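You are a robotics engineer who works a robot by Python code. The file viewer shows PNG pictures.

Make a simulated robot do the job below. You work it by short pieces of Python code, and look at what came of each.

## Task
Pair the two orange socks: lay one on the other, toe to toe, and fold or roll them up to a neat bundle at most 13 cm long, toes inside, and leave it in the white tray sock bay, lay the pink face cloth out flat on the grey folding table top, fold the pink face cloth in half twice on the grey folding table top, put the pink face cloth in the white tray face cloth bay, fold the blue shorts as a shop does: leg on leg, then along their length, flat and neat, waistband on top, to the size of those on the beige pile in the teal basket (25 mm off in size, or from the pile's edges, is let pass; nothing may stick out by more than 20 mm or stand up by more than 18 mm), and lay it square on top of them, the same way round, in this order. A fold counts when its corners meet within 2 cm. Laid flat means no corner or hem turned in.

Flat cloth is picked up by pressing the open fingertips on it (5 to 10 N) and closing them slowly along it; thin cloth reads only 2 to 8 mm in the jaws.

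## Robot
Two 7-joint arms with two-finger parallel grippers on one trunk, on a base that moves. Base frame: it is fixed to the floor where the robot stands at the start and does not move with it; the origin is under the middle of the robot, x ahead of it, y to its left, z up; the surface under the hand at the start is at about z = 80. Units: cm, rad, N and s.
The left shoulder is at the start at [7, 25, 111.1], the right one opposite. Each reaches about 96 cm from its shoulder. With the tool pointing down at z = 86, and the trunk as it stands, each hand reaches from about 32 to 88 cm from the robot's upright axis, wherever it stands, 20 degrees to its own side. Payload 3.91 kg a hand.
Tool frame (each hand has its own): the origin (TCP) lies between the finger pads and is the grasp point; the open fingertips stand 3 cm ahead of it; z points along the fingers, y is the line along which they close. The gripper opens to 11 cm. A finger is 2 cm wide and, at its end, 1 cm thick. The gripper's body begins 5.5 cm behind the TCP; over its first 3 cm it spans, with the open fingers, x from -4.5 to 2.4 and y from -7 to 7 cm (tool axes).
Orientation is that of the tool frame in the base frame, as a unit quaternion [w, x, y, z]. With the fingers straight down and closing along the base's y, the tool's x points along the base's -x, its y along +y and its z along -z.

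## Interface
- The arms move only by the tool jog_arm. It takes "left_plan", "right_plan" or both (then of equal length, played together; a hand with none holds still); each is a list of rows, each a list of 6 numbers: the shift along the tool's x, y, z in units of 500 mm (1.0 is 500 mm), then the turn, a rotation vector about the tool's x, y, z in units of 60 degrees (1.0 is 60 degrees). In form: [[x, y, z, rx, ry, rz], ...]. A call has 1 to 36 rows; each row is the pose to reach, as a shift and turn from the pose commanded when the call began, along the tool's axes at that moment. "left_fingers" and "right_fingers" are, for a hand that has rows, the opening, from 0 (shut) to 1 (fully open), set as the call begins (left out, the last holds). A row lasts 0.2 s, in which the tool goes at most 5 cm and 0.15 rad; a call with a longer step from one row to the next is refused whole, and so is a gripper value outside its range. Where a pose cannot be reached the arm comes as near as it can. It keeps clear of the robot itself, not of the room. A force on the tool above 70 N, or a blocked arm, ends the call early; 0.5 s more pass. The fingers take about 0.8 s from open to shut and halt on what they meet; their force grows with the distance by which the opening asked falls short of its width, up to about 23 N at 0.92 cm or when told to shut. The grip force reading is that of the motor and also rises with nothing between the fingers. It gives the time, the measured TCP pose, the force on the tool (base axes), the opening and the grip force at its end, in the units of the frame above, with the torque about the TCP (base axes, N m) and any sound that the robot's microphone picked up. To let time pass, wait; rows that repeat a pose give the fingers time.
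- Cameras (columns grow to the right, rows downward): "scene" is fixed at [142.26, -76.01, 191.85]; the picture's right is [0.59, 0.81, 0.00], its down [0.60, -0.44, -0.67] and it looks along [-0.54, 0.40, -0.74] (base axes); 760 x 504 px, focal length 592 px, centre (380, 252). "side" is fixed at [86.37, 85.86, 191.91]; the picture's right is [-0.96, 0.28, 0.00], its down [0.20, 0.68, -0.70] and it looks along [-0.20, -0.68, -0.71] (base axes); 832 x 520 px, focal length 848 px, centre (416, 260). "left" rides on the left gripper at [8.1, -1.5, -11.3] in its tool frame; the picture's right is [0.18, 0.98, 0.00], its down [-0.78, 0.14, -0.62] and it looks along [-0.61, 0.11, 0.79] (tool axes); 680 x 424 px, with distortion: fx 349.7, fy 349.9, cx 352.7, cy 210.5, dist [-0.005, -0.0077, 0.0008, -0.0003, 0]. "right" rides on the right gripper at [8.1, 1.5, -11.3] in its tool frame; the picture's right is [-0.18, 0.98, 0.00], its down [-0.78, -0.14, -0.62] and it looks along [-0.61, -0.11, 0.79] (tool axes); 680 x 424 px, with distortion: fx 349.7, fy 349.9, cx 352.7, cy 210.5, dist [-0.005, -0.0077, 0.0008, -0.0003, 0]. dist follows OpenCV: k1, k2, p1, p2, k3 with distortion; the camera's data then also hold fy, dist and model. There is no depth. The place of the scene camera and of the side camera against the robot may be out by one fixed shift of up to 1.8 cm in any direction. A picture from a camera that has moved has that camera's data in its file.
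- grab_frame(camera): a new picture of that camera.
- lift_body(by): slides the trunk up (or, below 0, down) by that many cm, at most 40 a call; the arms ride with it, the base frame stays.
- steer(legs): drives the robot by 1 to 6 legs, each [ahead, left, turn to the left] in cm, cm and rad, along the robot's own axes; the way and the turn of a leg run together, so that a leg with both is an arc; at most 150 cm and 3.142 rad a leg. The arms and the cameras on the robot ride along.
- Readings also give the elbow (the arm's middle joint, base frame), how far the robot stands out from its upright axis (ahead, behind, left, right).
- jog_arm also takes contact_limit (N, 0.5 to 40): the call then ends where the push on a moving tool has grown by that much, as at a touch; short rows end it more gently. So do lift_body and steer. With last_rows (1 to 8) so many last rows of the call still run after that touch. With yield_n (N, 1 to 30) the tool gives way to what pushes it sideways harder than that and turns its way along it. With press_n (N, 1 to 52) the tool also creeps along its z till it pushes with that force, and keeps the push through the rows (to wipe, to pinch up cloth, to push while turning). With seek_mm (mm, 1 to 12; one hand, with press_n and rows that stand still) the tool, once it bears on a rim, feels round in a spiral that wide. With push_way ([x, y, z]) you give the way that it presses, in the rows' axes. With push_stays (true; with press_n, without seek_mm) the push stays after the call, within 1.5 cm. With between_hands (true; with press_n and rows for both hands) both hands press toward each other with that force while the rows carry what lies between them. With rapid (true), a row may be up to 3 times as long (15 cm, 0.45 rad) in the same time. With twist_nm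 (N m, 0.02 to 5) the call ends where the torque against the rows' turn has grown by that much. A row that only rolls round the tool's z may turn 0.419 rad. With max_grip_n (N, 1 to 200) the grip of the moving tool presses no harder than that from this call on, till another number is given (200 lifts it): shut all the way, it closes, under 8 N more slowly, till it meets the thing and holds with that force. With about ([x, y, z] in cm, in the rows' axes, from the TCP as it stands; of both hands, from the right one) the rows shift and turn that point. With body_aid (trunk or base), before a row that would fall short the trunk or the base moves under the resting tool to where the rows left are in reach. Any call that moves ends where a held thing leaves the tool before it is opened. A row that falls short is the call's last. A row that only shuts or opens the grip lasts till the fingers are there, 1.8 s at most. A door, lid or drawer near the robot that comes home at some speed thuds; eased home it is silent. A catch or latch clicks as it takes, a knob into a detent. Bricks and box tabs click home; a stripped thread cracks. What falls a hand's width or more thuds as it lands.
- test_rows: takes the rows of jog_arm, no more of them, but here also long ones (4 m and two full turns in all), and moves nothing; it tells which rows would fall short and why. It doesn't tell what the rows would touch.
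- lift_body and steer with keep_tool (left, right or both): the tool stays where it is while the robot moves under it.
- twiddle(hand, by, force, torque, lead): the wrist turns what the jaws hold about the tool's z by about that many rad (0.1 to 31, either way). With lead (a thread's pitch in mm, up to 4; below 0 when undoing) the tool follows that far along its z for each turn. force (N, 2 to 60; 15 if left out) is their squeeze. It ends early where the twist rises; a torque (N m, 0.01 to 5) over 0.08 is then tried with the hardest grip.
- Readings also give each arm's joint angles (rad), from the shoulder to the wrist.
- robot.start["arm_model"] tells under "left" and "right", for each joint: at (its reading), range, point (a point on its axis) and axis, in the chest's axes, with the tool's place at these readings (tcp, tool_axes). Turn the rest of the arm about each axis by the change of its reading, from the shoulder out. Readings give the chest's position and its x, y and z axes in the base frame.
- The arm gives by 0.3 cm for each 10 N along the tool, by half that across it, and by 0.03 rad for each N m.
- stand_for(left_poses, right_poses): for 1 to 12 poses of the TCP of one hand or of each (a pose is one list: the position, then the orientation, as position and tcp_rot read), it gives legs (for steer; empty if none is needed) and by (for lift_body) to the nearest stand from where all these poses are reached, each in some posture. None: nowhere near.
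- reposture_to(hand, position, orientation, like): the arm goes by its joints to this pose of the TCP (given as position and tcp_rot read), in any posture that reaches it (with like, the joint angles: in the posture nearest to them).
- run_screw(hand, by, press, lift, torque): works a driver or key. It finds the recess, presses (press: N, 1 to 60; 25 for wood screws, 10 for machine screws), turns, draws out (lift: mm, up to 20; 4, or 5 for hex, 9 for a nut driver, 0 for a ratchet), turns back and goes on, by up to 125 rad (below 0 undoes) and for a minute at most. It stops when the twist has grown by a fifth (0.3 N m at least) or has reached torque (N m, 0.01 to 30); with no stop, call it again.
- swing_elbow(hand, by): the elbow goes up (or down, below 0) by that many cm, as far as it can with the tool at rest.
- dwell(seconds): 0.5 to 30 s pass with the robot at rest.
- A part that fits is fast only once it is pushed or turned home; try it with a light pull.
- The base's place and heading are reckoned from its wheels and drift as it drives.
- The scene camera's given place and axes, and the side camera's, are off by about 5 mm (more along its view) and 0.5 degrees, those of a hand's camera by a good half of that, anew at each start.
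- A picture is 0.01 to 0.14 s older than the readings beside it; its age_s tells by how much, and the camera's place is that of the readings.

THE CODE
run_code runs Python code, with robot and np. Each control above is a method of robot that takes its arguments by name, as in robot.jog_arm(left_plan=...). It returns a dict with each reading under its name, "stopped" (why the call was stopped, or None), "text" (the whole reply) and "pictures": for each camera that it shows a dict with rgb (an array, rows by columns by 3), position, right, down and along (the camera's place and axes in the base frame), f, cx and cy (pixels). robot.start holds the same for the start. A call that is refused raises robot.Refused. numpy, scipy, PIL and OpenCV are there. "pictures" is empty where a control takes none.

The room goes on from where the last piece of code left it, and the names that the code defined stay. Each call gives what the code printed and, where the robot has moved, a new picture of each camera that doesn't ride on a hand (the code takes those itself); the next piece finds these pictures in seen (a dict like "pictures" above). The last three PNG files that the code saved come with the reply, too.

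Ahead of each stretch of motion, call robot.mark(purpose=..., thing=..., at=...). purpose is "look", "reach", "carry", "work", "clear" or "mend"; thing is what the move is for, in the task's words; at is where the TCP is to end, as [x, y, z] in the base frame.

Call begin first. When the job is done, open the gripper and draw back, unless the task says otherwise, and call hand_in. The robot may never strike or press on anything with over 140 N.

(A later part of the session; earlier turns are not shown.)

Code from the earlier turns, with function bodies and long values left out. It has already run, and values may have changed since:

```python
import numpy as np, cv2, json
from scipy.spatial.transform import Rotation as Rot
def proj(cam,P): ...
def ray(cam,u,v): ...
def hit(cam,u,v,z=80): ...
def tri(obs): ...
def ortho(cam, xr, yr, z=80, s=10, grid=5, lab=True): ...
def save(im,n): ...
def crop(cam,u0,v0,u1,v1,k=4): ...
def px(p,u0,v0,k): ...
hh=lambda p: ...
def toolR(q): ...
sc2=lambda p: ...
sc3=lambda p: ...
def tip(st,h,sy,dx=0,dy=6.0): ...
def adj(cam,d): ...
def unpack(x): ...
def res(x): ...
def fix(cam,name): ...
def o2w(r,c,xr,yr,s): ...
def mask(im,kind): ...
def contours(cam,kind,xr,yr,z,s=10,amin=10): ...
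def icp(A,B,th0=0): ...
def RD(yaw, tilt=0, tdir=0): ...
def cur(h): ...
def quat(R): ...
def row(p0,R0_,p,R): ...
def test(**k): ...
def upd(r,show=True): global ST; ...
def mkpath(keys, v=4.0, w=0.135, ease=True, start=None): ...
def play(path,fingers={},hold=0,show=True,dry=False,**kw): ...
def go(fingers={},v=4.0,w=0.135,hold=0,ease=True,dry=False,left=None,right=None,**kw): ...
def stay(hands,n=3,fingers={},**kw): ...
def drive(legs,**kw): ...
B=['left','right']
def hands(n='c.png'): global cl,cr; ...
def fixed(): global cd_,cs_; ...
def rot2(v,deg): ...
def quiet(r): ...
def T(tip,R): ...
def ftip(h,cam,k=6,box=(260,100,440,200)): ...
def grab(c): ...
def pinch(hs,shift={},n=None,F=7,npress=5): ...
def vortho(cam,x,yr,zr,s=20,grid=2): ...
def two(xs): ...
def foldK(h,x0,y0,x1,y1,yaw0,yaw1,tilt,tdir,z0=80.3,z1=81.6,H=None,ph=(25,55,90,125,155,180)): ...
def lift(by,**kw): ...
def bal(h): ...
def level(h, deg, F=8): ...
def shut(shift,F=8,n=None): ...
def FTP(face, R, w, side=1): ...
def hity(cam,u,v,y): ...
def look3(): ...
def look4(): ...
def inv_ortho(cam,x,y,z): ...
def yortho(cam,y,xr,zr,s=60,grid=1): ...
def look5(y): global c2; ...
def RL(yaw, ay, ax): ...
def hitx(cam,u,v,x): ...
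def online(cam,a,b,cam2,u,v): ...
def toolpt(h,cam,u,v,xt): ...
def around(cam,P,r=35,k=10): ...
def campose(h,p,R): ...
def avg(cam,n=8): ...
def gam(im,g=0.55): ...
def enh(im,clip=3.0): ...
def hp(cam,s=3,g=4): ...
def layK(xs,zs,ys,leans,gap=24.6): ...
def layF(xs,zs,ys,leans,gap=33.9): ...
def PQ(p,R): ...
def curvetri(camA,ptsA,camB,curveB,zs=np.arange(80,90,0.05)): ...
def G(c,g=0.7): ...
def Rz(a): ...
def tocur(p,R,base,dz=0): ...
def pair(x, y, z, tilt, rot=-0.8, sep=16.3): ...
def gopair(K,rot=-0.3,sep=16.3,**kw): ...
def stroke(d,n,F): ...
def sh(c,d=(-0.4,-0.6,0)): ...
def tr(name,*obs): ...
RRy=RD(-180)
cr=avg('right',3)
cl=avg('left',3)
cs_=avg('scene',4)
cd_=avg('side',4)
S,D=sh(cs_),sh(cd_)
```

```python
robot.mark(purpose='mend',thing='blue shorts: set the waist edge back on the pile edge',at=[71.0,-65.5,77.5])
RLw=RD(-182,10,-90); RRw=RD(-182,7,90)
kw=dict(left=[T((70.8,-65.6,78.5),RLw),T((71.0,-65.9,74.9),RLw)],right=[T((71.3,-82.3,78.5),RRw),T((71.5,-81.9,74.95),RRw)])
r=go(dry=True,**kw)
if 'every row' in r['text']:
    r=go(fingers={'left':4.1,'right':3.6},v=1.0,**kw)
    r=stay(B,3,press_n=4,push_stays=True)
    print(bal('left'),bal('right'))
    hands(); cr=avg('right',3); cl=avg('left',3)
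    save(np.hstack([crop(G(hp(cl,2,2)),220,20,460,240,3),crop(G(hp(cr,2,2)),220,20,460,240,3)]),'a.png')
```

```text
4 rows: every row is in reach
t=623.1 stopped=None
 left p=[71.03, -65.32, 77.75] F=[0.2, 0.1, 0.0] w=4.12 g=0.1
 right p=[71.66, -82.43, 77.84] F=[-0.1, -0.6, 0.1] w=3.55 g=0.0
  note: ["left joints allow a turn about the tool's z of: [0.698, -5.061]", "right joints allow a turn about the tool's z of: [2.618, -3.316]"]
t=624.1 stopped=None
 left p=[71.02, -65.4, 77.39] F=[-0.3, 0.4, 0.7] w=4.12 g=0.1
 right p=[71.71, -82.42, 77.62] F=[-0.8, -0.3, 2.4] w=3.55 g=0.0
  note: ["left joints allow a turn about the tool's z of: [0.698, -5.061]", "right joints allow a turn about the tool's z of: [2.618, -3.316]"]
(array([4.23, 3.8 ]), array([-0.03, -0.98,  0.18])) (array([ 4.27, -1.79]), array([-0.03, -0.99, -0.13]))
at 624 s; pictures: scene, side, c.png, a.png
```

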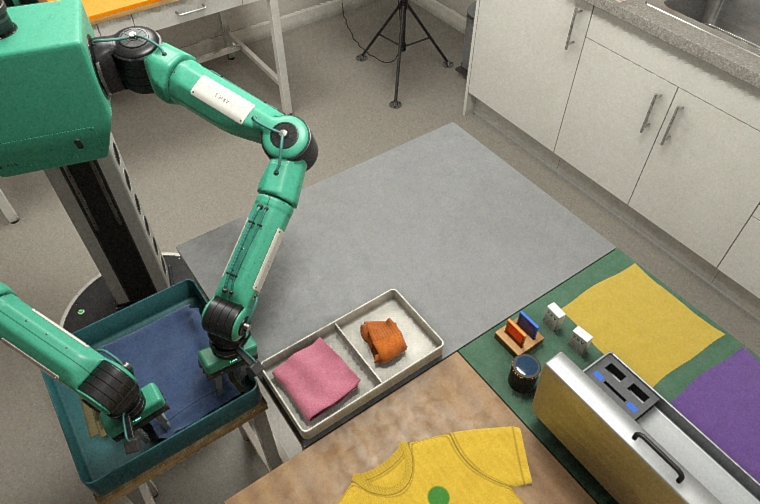

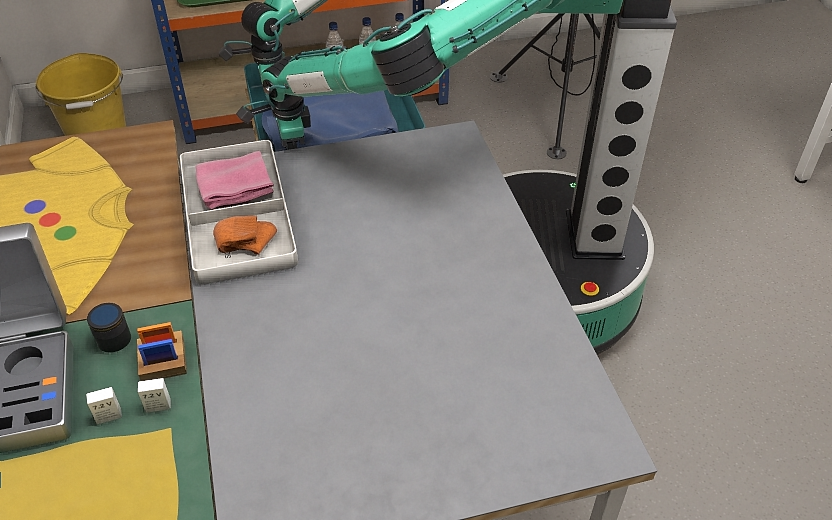

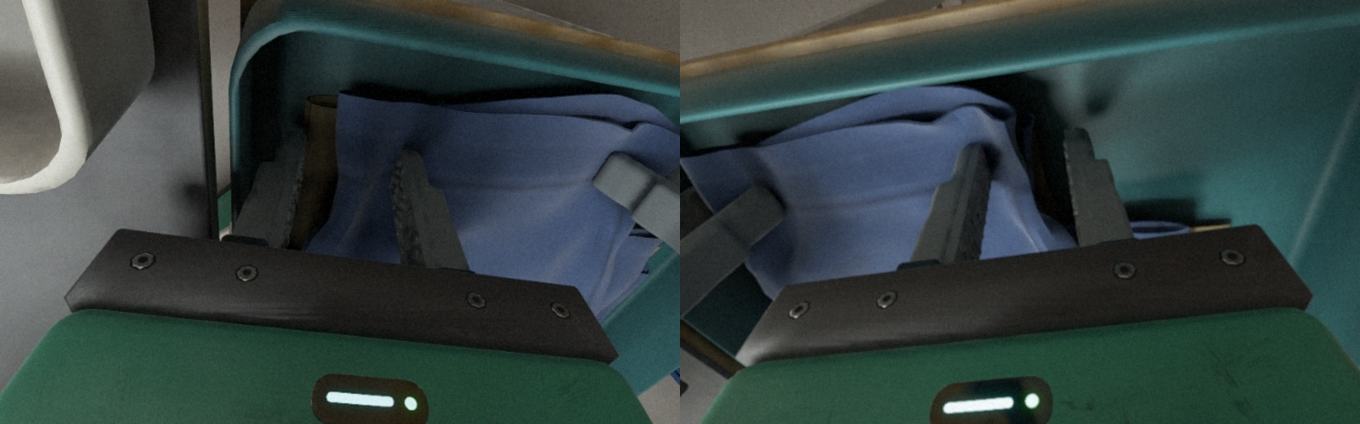

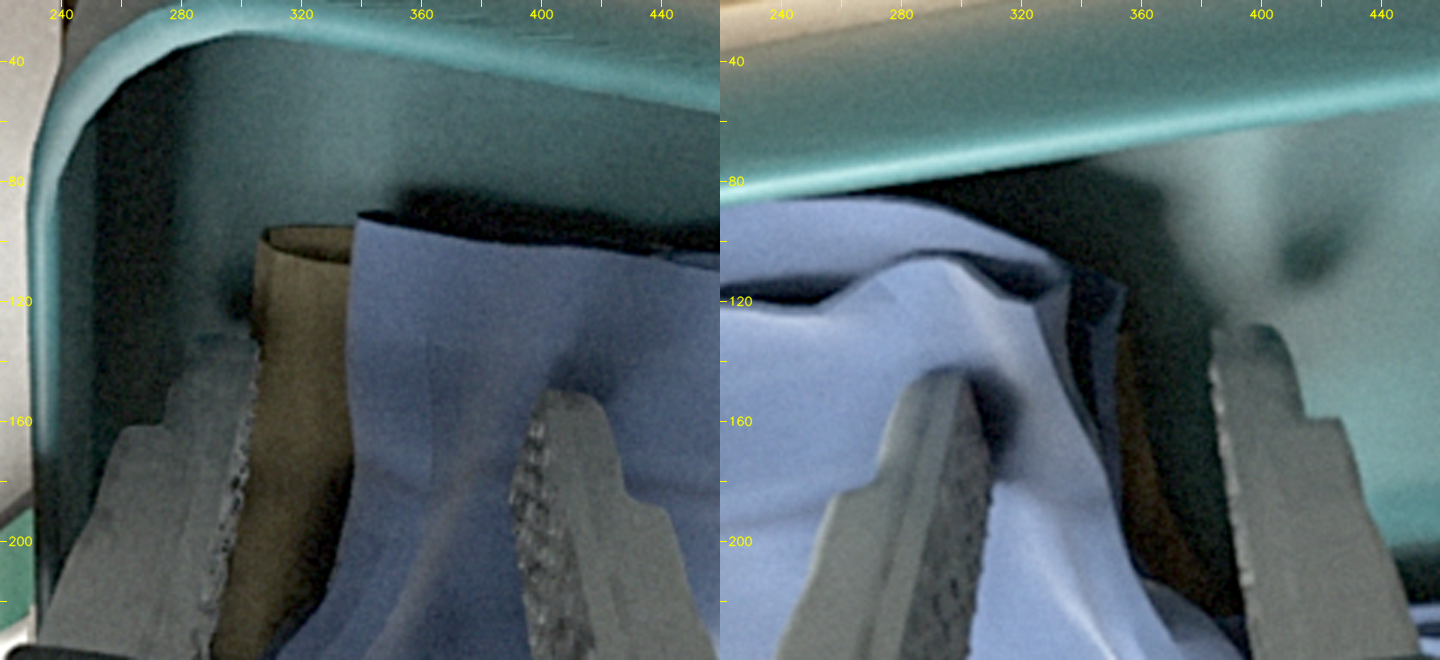

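```python
r=shut({'left':(0,-1.1,0),'right':(0,1.15,0)},F=5,n=7)
r=stay(B,4,fingers={'left':0,'right':0},press_n=4,max_grip_n=200)
tl=cur('left')[0]+3*cur('left')[1][:,2]; tr_=cur('right')[0]+3*cur('right')[1][:,2]; print(tl,tr_)
hands(); cr=avg('right',2); cl=avg('left',2)
save(np.hstack([crop(G(hp(cl,2,2)),220,20,460,240,3),crop(G(hp(cr,2,2)),220,20,460,240,3)]),'a.png')
```

```text
t=626.2 stopped=None
 left p=[71.02, -66.54, 77.35] F=[0.2, -0.8, 4.1] w=1.45 g=2.6
 right p=[71.74, -81.23, 77.69] F=[-1.4, -0.3, 5.9] w=0.8 g=6.8
  note: ["left joints allow a turn about the tool's z of: [0.698, -5.061]", "right joints allow a turn about the tool's z of: [2.618, -3.316]"]
t=627.5 stopped=None
 left p=[71.06, -66.53, 77.43] F=[0.6, 0.7, 3.4] w=0.88 g=11.5
 right p=[71.75, -81.22, 77.73] F=[-1.1, -0.6, 4.4] w=0.78 g=6.0
  note: ["left joints allow a turn about the tool's z of: [0.698, -5.061]", "right joints allow a turn about the tool's z of: [2.618, -3.316]"]
[ 71.08015063 -67.06812977  74.47872734] [ 71.7441701  -80.83671398  74.75459115]
at 628 s; pictures: scene, side, c.png, a.png
```

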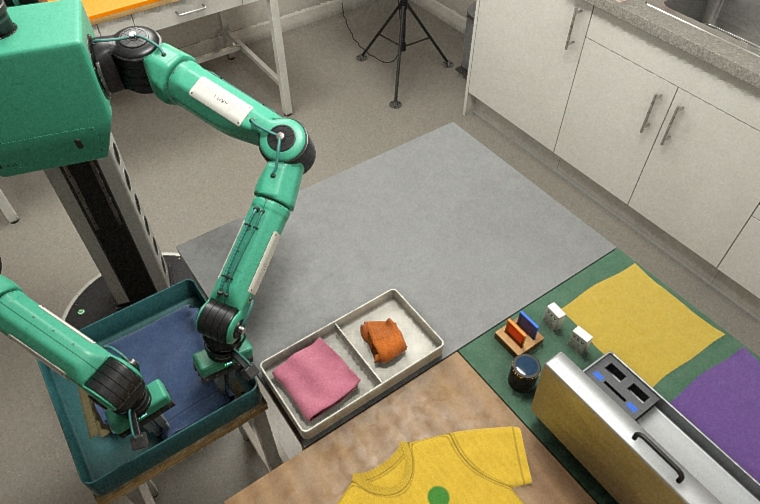

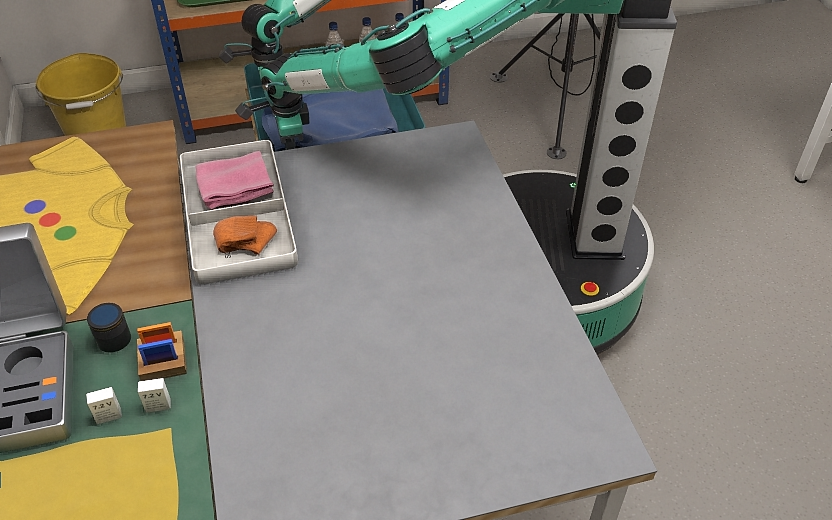

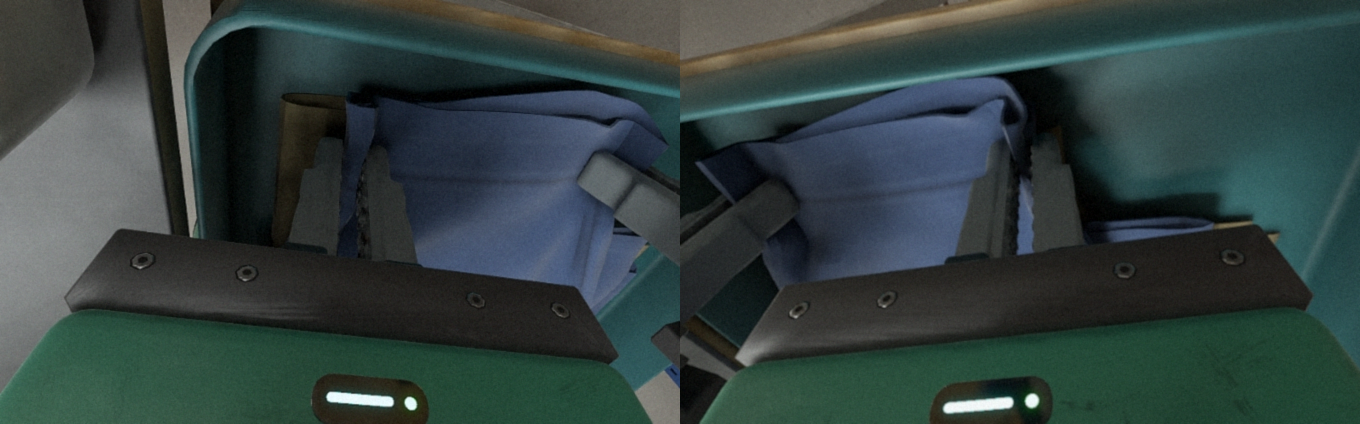

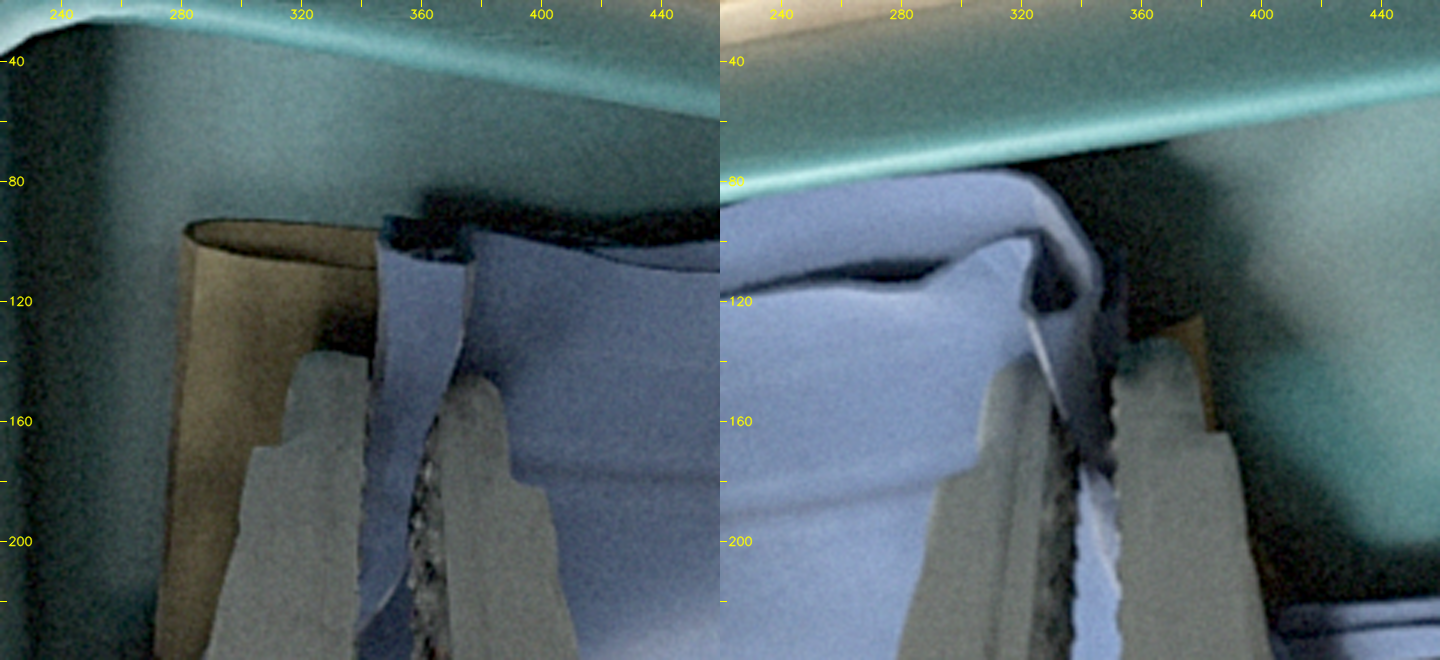

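```python
def both(dxl,dxr,dz,dy=0.4,sp=0.15):
    return T(tl+np.array([dxl,dy+sp,dz]),RLw),T(tr_+np.array([dxr,dy-sp,dz]),RRw)
P=[both(-0.8,-0.9,2.2,0.1),both(-3.2,-3.6,3.6),both(-4.8,-5.4,2.6),both(-5.0,-5.6,1.2)]
r=go(left=[p[0] for p in P],right=[p[1] for p in P],fingers={'left':0,'right':0},v=0.9)
hands(); cs_=avg('scene',3); cd_=avg('side',3)
save(crop(G(hp(cs_,2,2.5),.8),50,284,280,474,5),'a.png')
save(crop(G(hp(cd_,2,2.5),.8),250,55,410,160,8),'b.png')
```

```text
t=630.4 stopped=None
 left p=[66.07, -65.99, 78.57] F=[0.6, -1.4, 1.0] w=0.82 g=10.2
 right p=[65.97, -81.0, 78.96] F=[0.1, 0.5, 0.9] w=0.68 g=3.8
  note: ["left joints allow a turn about the tool's z of: [0.873, -5.061]", "right joints allow a turn about the tool's z of: [2.269, -3.665]"]
at 631 s; pictures: scene, side, c.png, a.png, b.png
```

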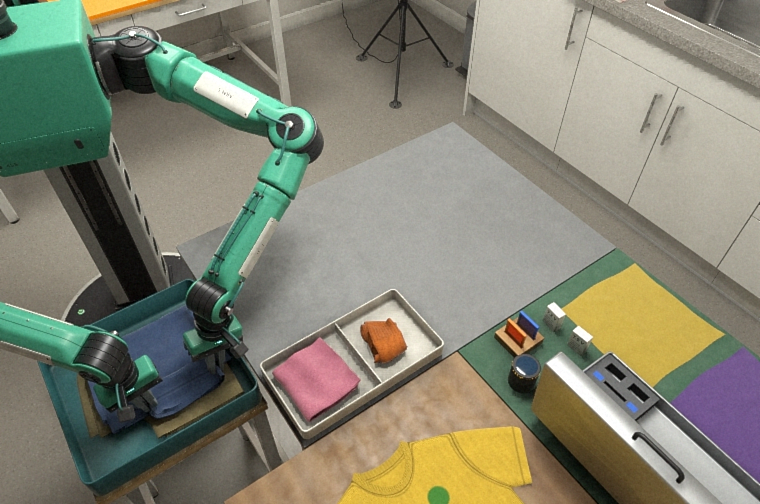

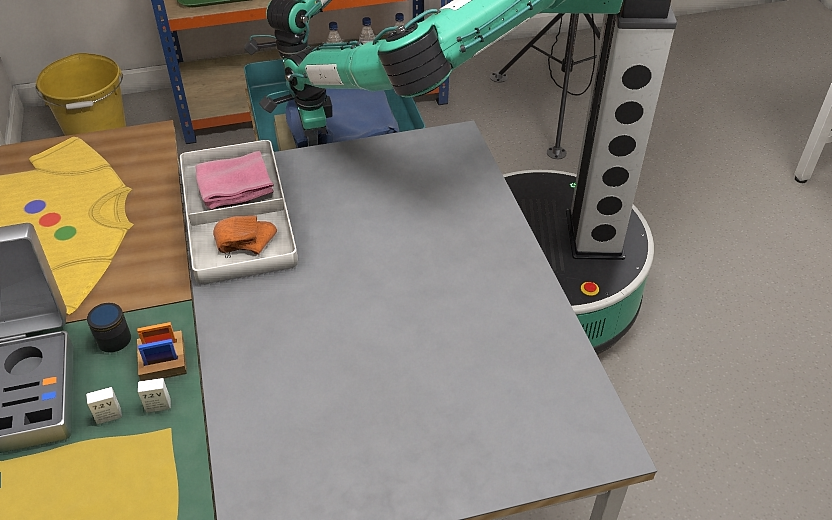

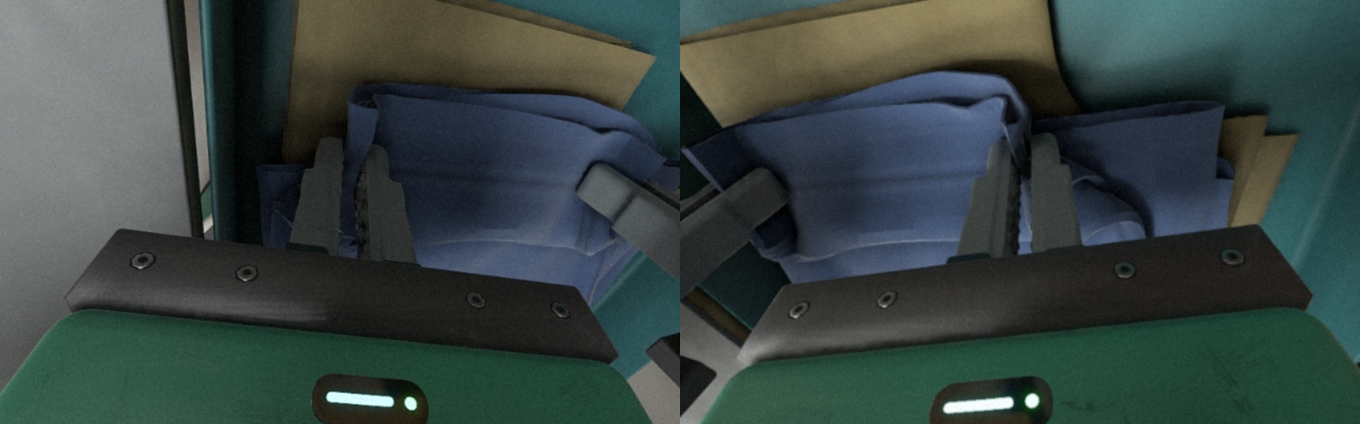

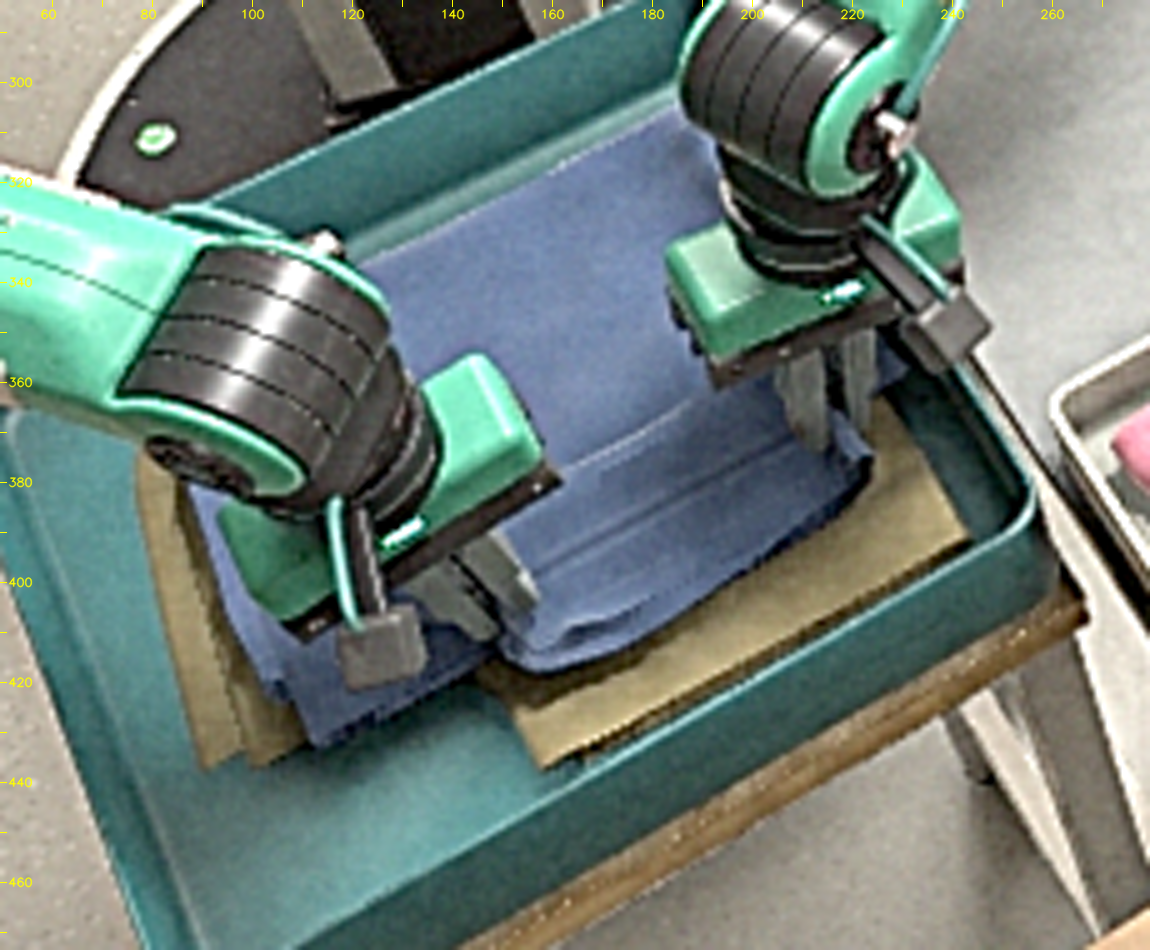

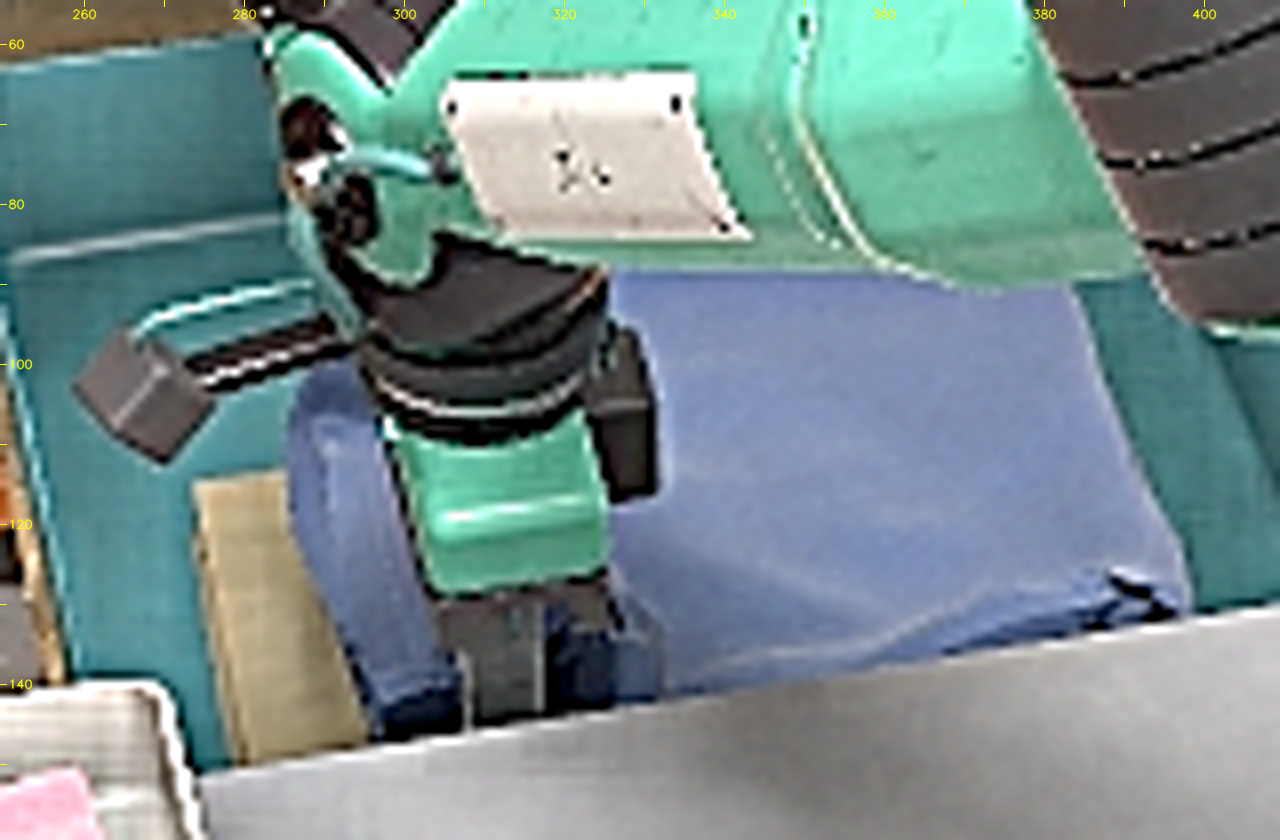

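```python
def at(x,z,dy=0.4,sp=0.15,pitch=0):
    Rp=Rot.from_rotvec([0,np.radians(pitch),0]).as_matrix()
    return T([x,tl[1]+dy+sp,z],Rp@RLw),T([x,tr_[1]+dy-sp,z+0.25],Rp@RRw)
UP=[at(68,81.5),at(63.5,91.5),at(55.5,98.3),at(47.5,100.7),at(45,100.2),at(44.8,98.2)]
DN=[at(50,97.8),at(57.5,95),at(63.5,89.5),at(67.3,82.5),at(68.6,77.5),at(69.1,75.2)]
r=go(left=[p[0] for p in UP+DN],right=[p[1] for p in UP+DN],dry=True)
if 'every row' in r['text']:
    robot.mark(purpose='mend',thing='blue shorts: open the cross fold and fold it 1 cm shorter',at=[44.8,-66,101])
    r=go(left=[p[0] for p in UP],right=[p[1] for p in UP],fingers={'left':0,'right':0},max_grip_n=30,v=2.6)
    hands(); cs_=avg('scene',3); cd_=avg('side',3)
    save(crop(G(hp(cs_,2,2.5),.8),20,234,280,474,4),'a.png')
    save(crop(G(hp(cd_,2,2.5),.8),250,0,450,160,6),'b.png')
```

```text
21 rows: every row is in reach
t=634.7 stopped=None
 left p=[44.64, -66.05, 101.03] F=[0.3, -0.2, -0.8] w=0.8 g=10.6
 right p=[44.58, -81.06, 101.41] F=[-0.5, 0.0, -0.9] w=0.65 g=2.6
  note: ["left joints allow a turn about the tool's z of: [1.571, -4.363]", "right joints allow a turn about the tool's z of: [1.745, -4.363]"]
at 635 s; pictures: scene, side, c.png, a.png, b.png
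```

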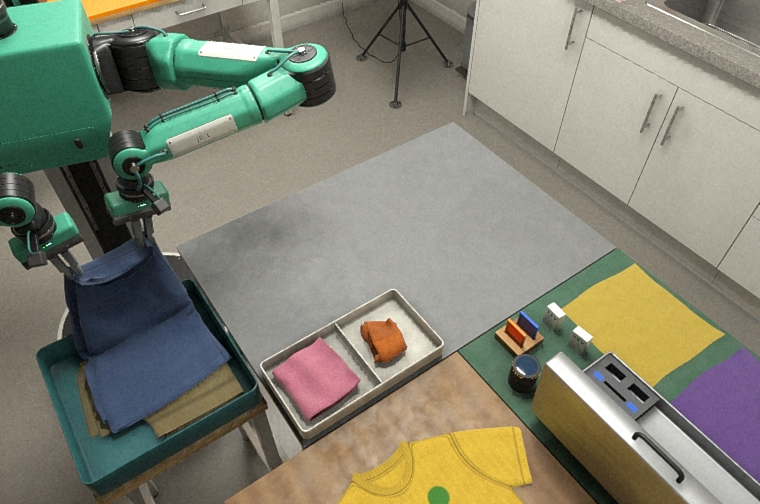

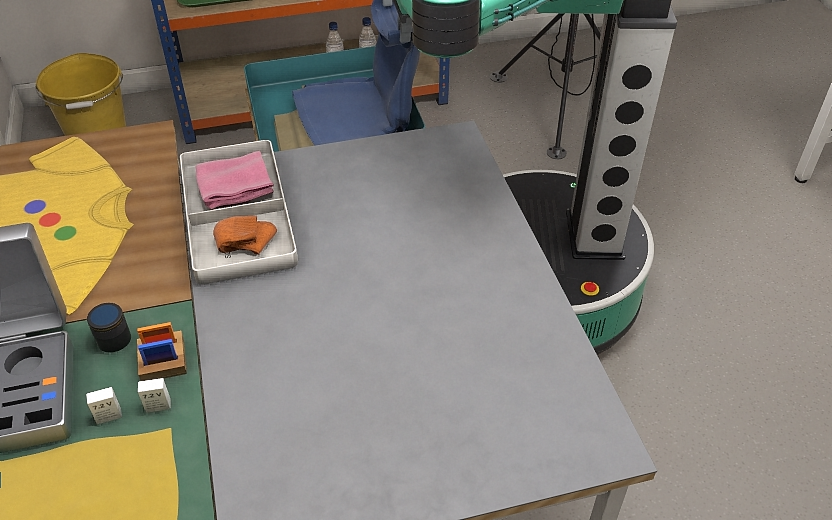

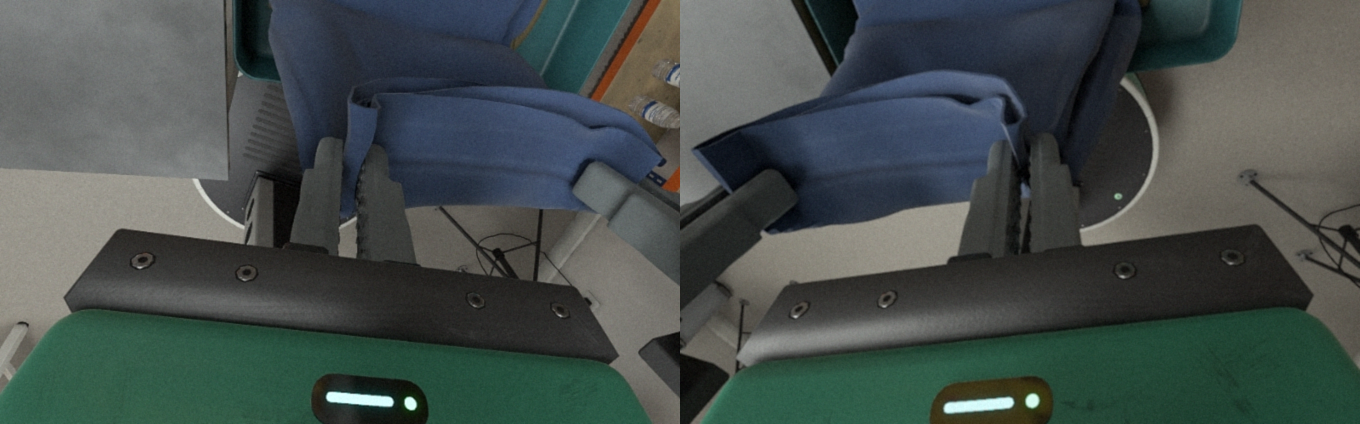

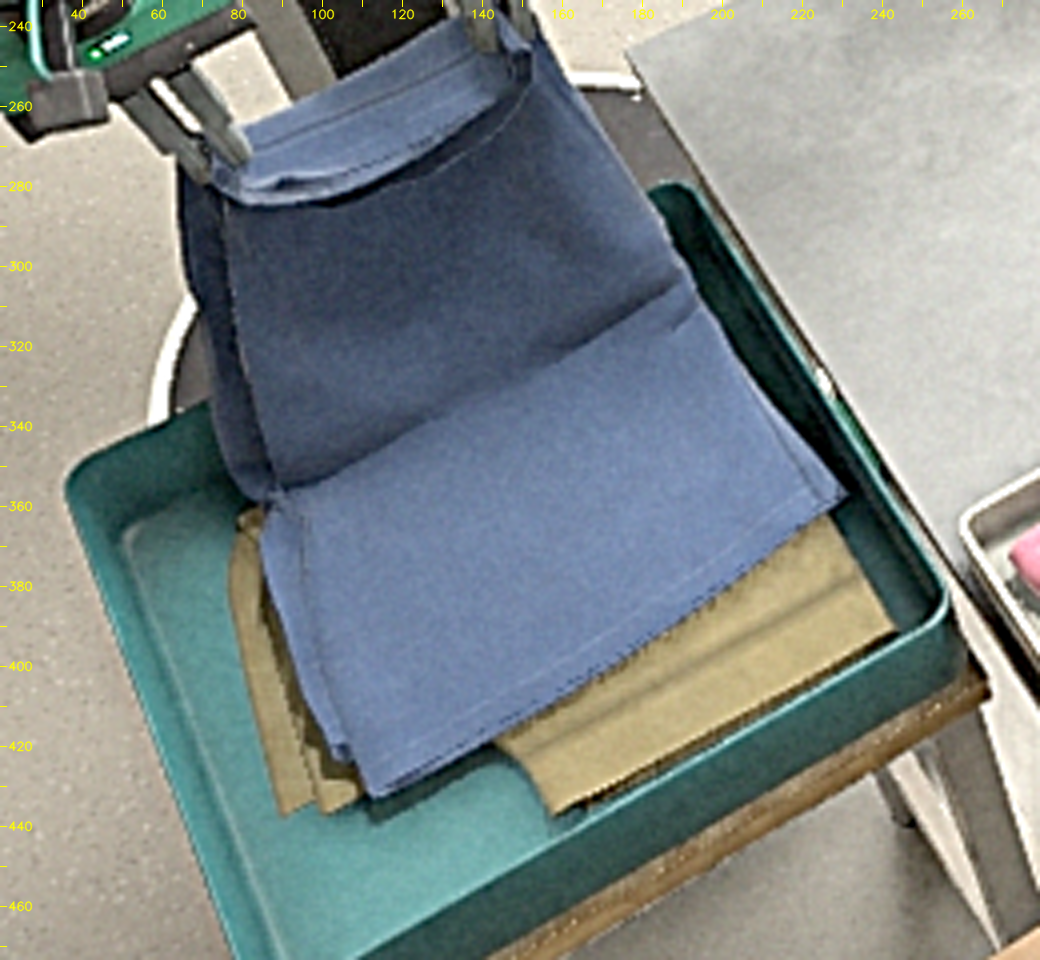

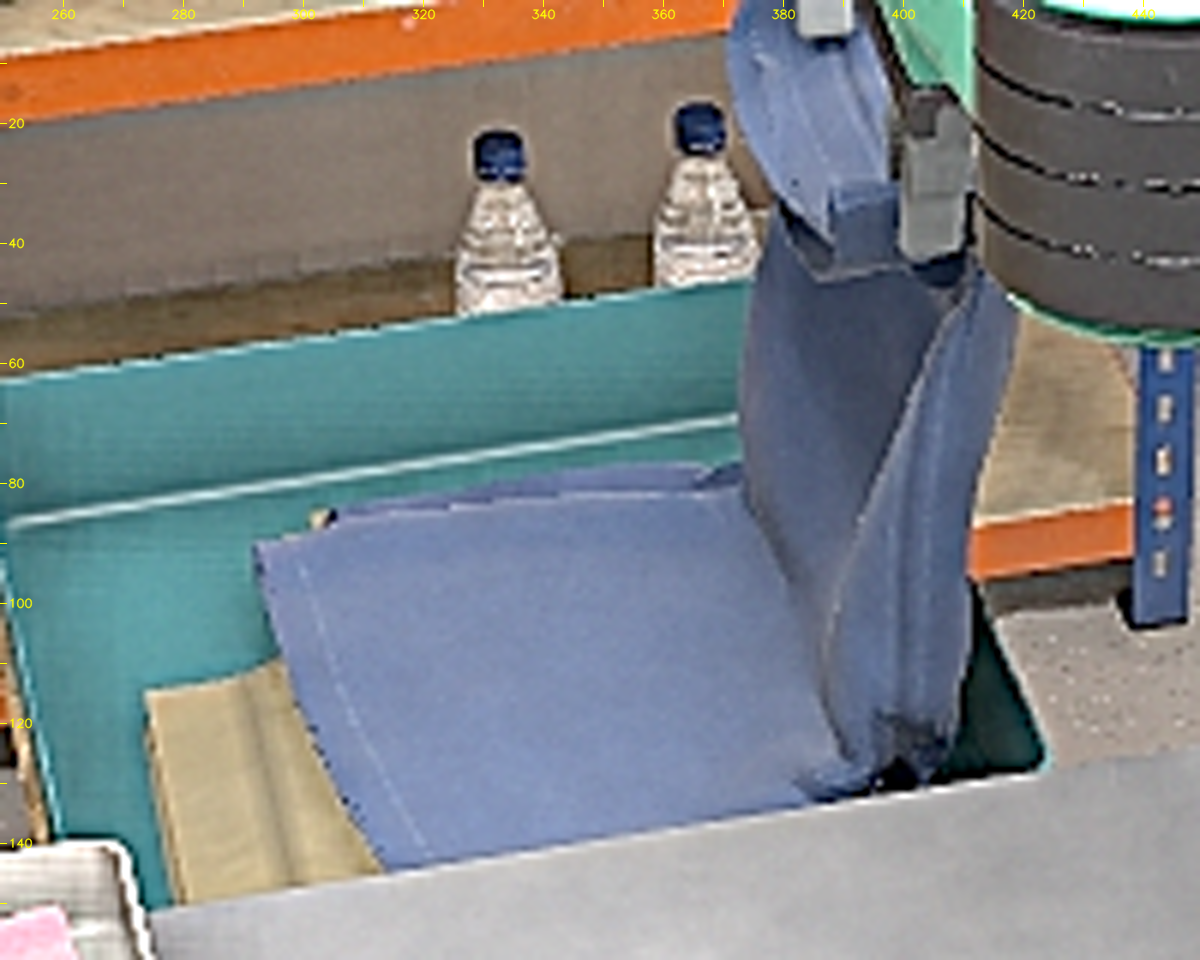

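```python
robot.mark(purpose='work',thing='blue shorts: fold the waist half over, edge to the pile edge',at=[69.1,-66,78.2])
DN=[at(45.8,96.0),at(50.5,95.8),at(57.5,93.6),at(63.2,88.7),at(66.8,82.5),at(68.3,77.8),at(69.0,75.5)]
r=go(left=[p[0] for p in DN],right=[p[1] for p in DN],v=2.0)
hands(); cs_=avg('scene',3); cd_=avg('side',3); cl=avg('left',3); cr=avg('right',3)
save(crop(G(hp(cs_,2,2.5),.8),50,284,280,474,5),'a.png')
save(crop(G(hp(cd_,2,2.5),.8),250,55,410,160,8),'b.png')
```

```text
t=639.6 stopped=None
 left p=[68.94, -65.96, 78.39] F=[0.1, -0.9, 0.1] w=0.8 g=10.5
 right p=[68.82, -80.98, 78.69] F=[-0.3, 0.3, 0.3] w=0.65 g=3.1
  note: ["left joints allow a turn about the tool's z of: [0.873, -5.061]", "right joints allow a turn about the tool's z of: [2.443, -3.491]"]
at 640 s; pictures: scene, side, c.png, a.png, b.png
```

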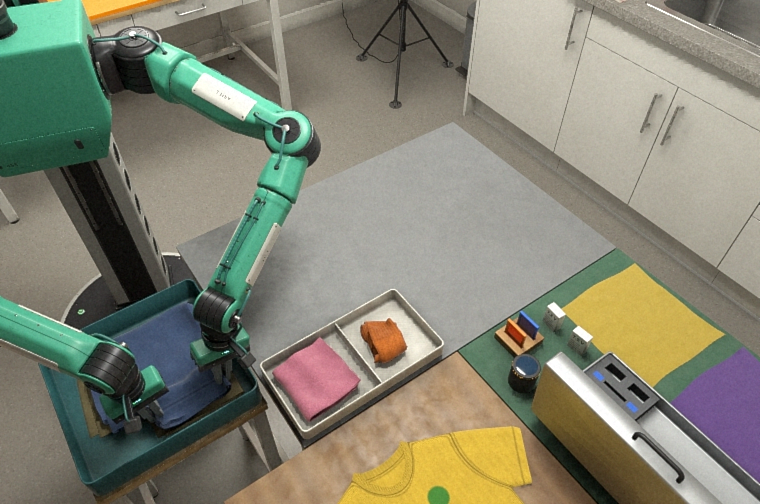

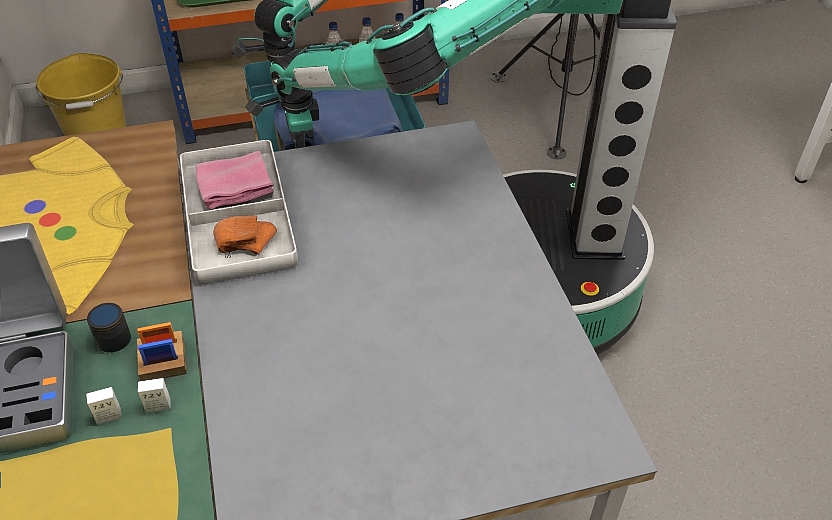

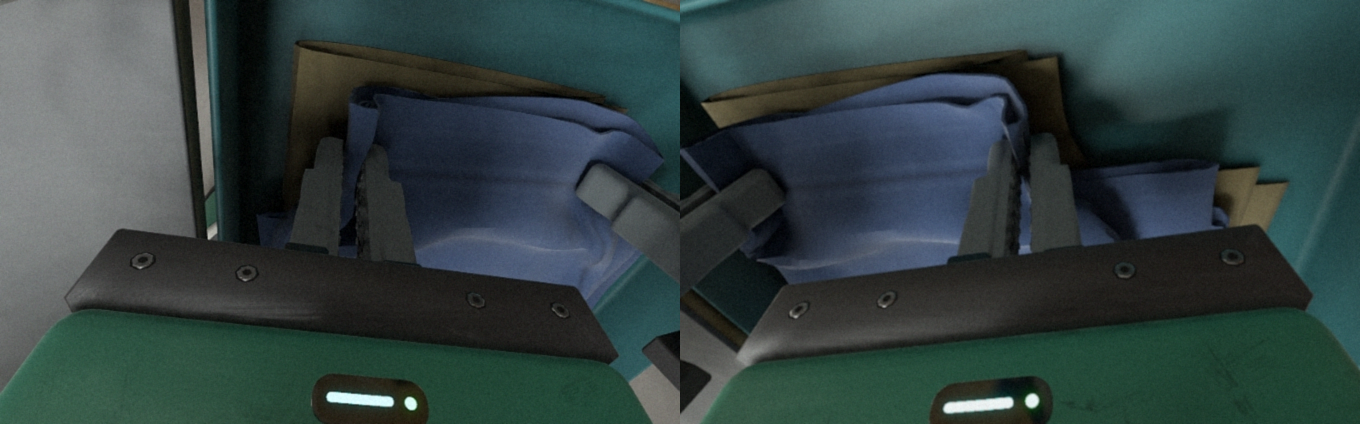

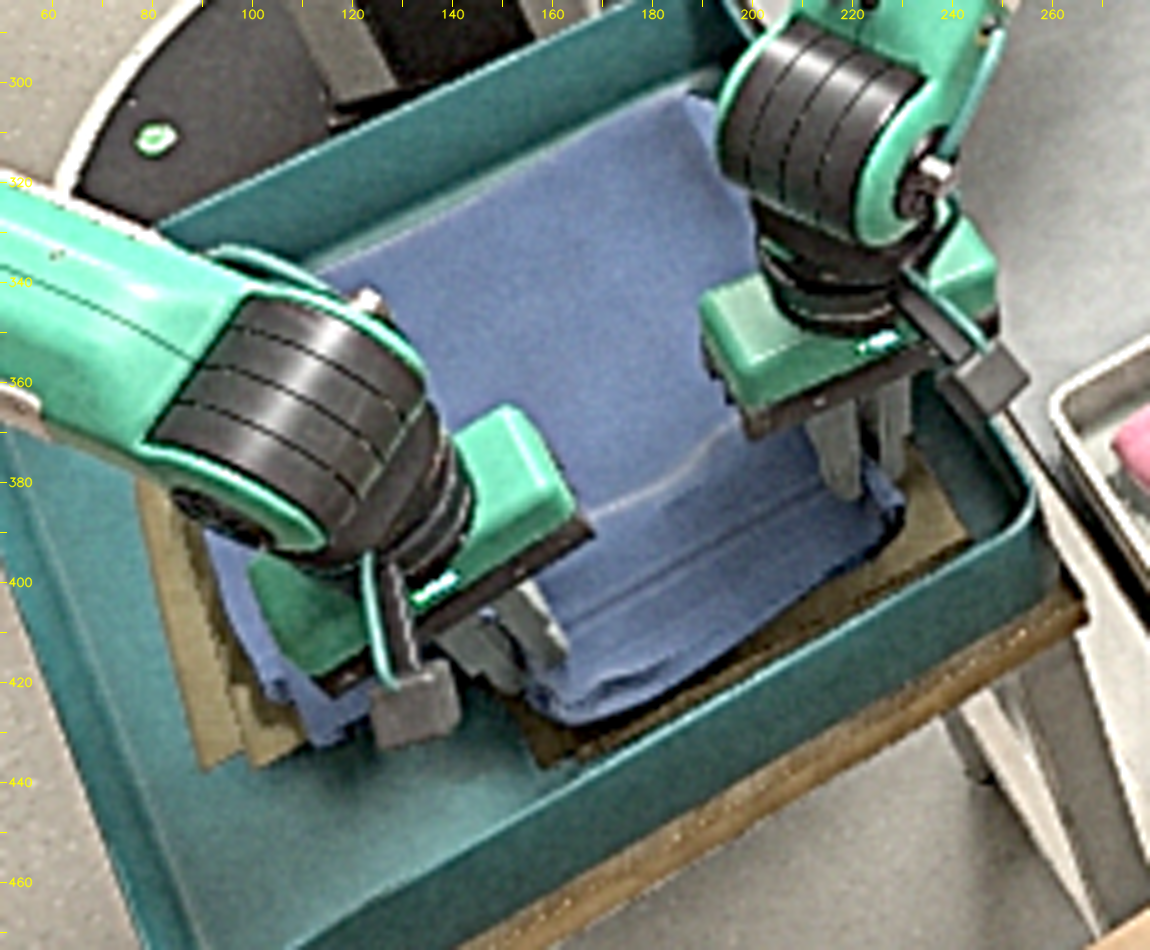

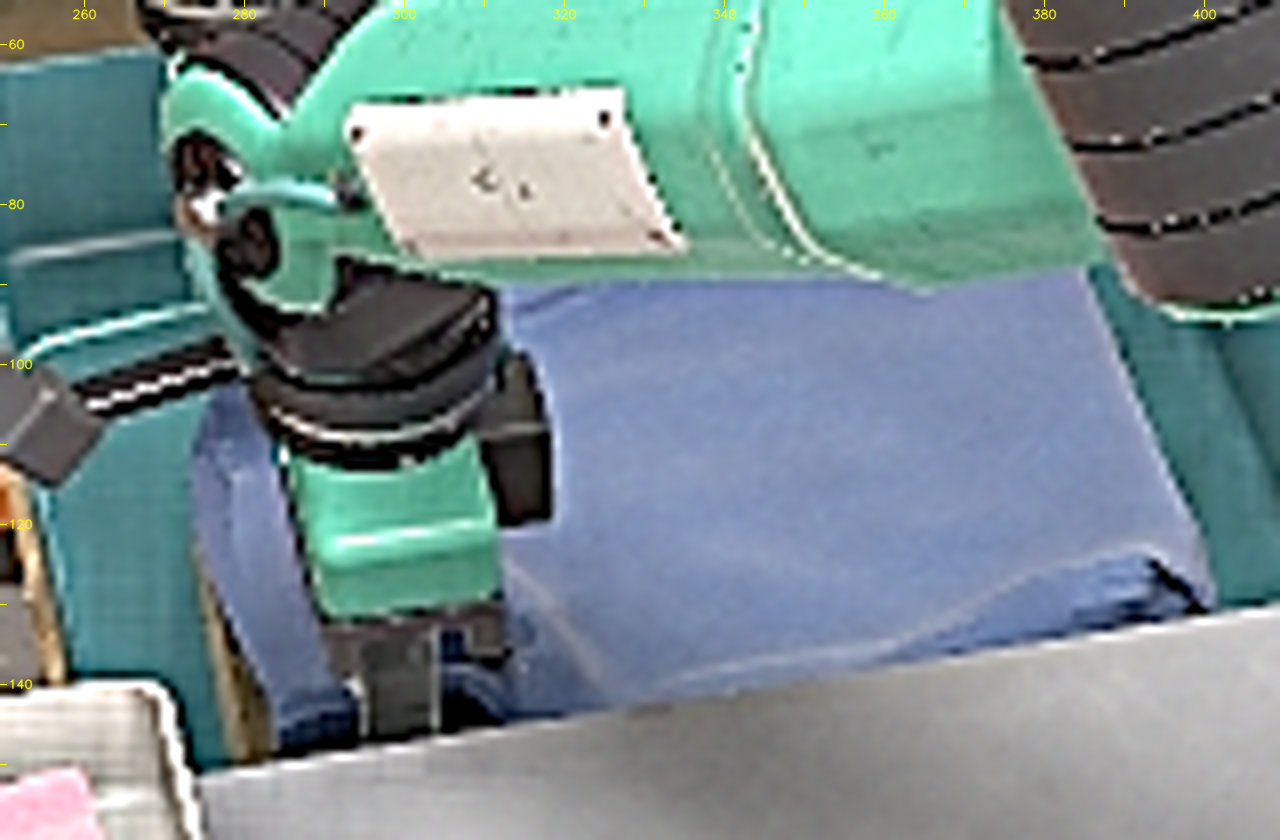

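```python
P=[at(69.9,75.2),at(69.8,74.8)]
r=go(left=[p[0] for p in P],right=[p[1] for p in P],v=0.4)
hands(); cl=avg('left',3); cr=avg('right',3)
save(np.hstack([ortho(G(hp(cl,2,2)),(58,80),(-86,-58),75,24),ortho(G(hp(cr,2,2)),(58,80),(-92,-64),75,24)]),'a.png')
```

```text
t=641.3 stopped=None
 left p=[69.73, -65.95, 77.67] F=[0.3, -0.1, 1.2] w=0.8 g=10.6
 right p=[69.72, -80.98, 78.12] F=[-0.5, -0.2, 2.4] w=0.68 g=3.2
  note: ["left joints allow a turn about the tool's z of: [0.873, -5.061]", "right joints allow a turn about the tool's z of: [2.443, -3.491]"]
at 641 s; pictures: scene, side, c.png, a.png
```

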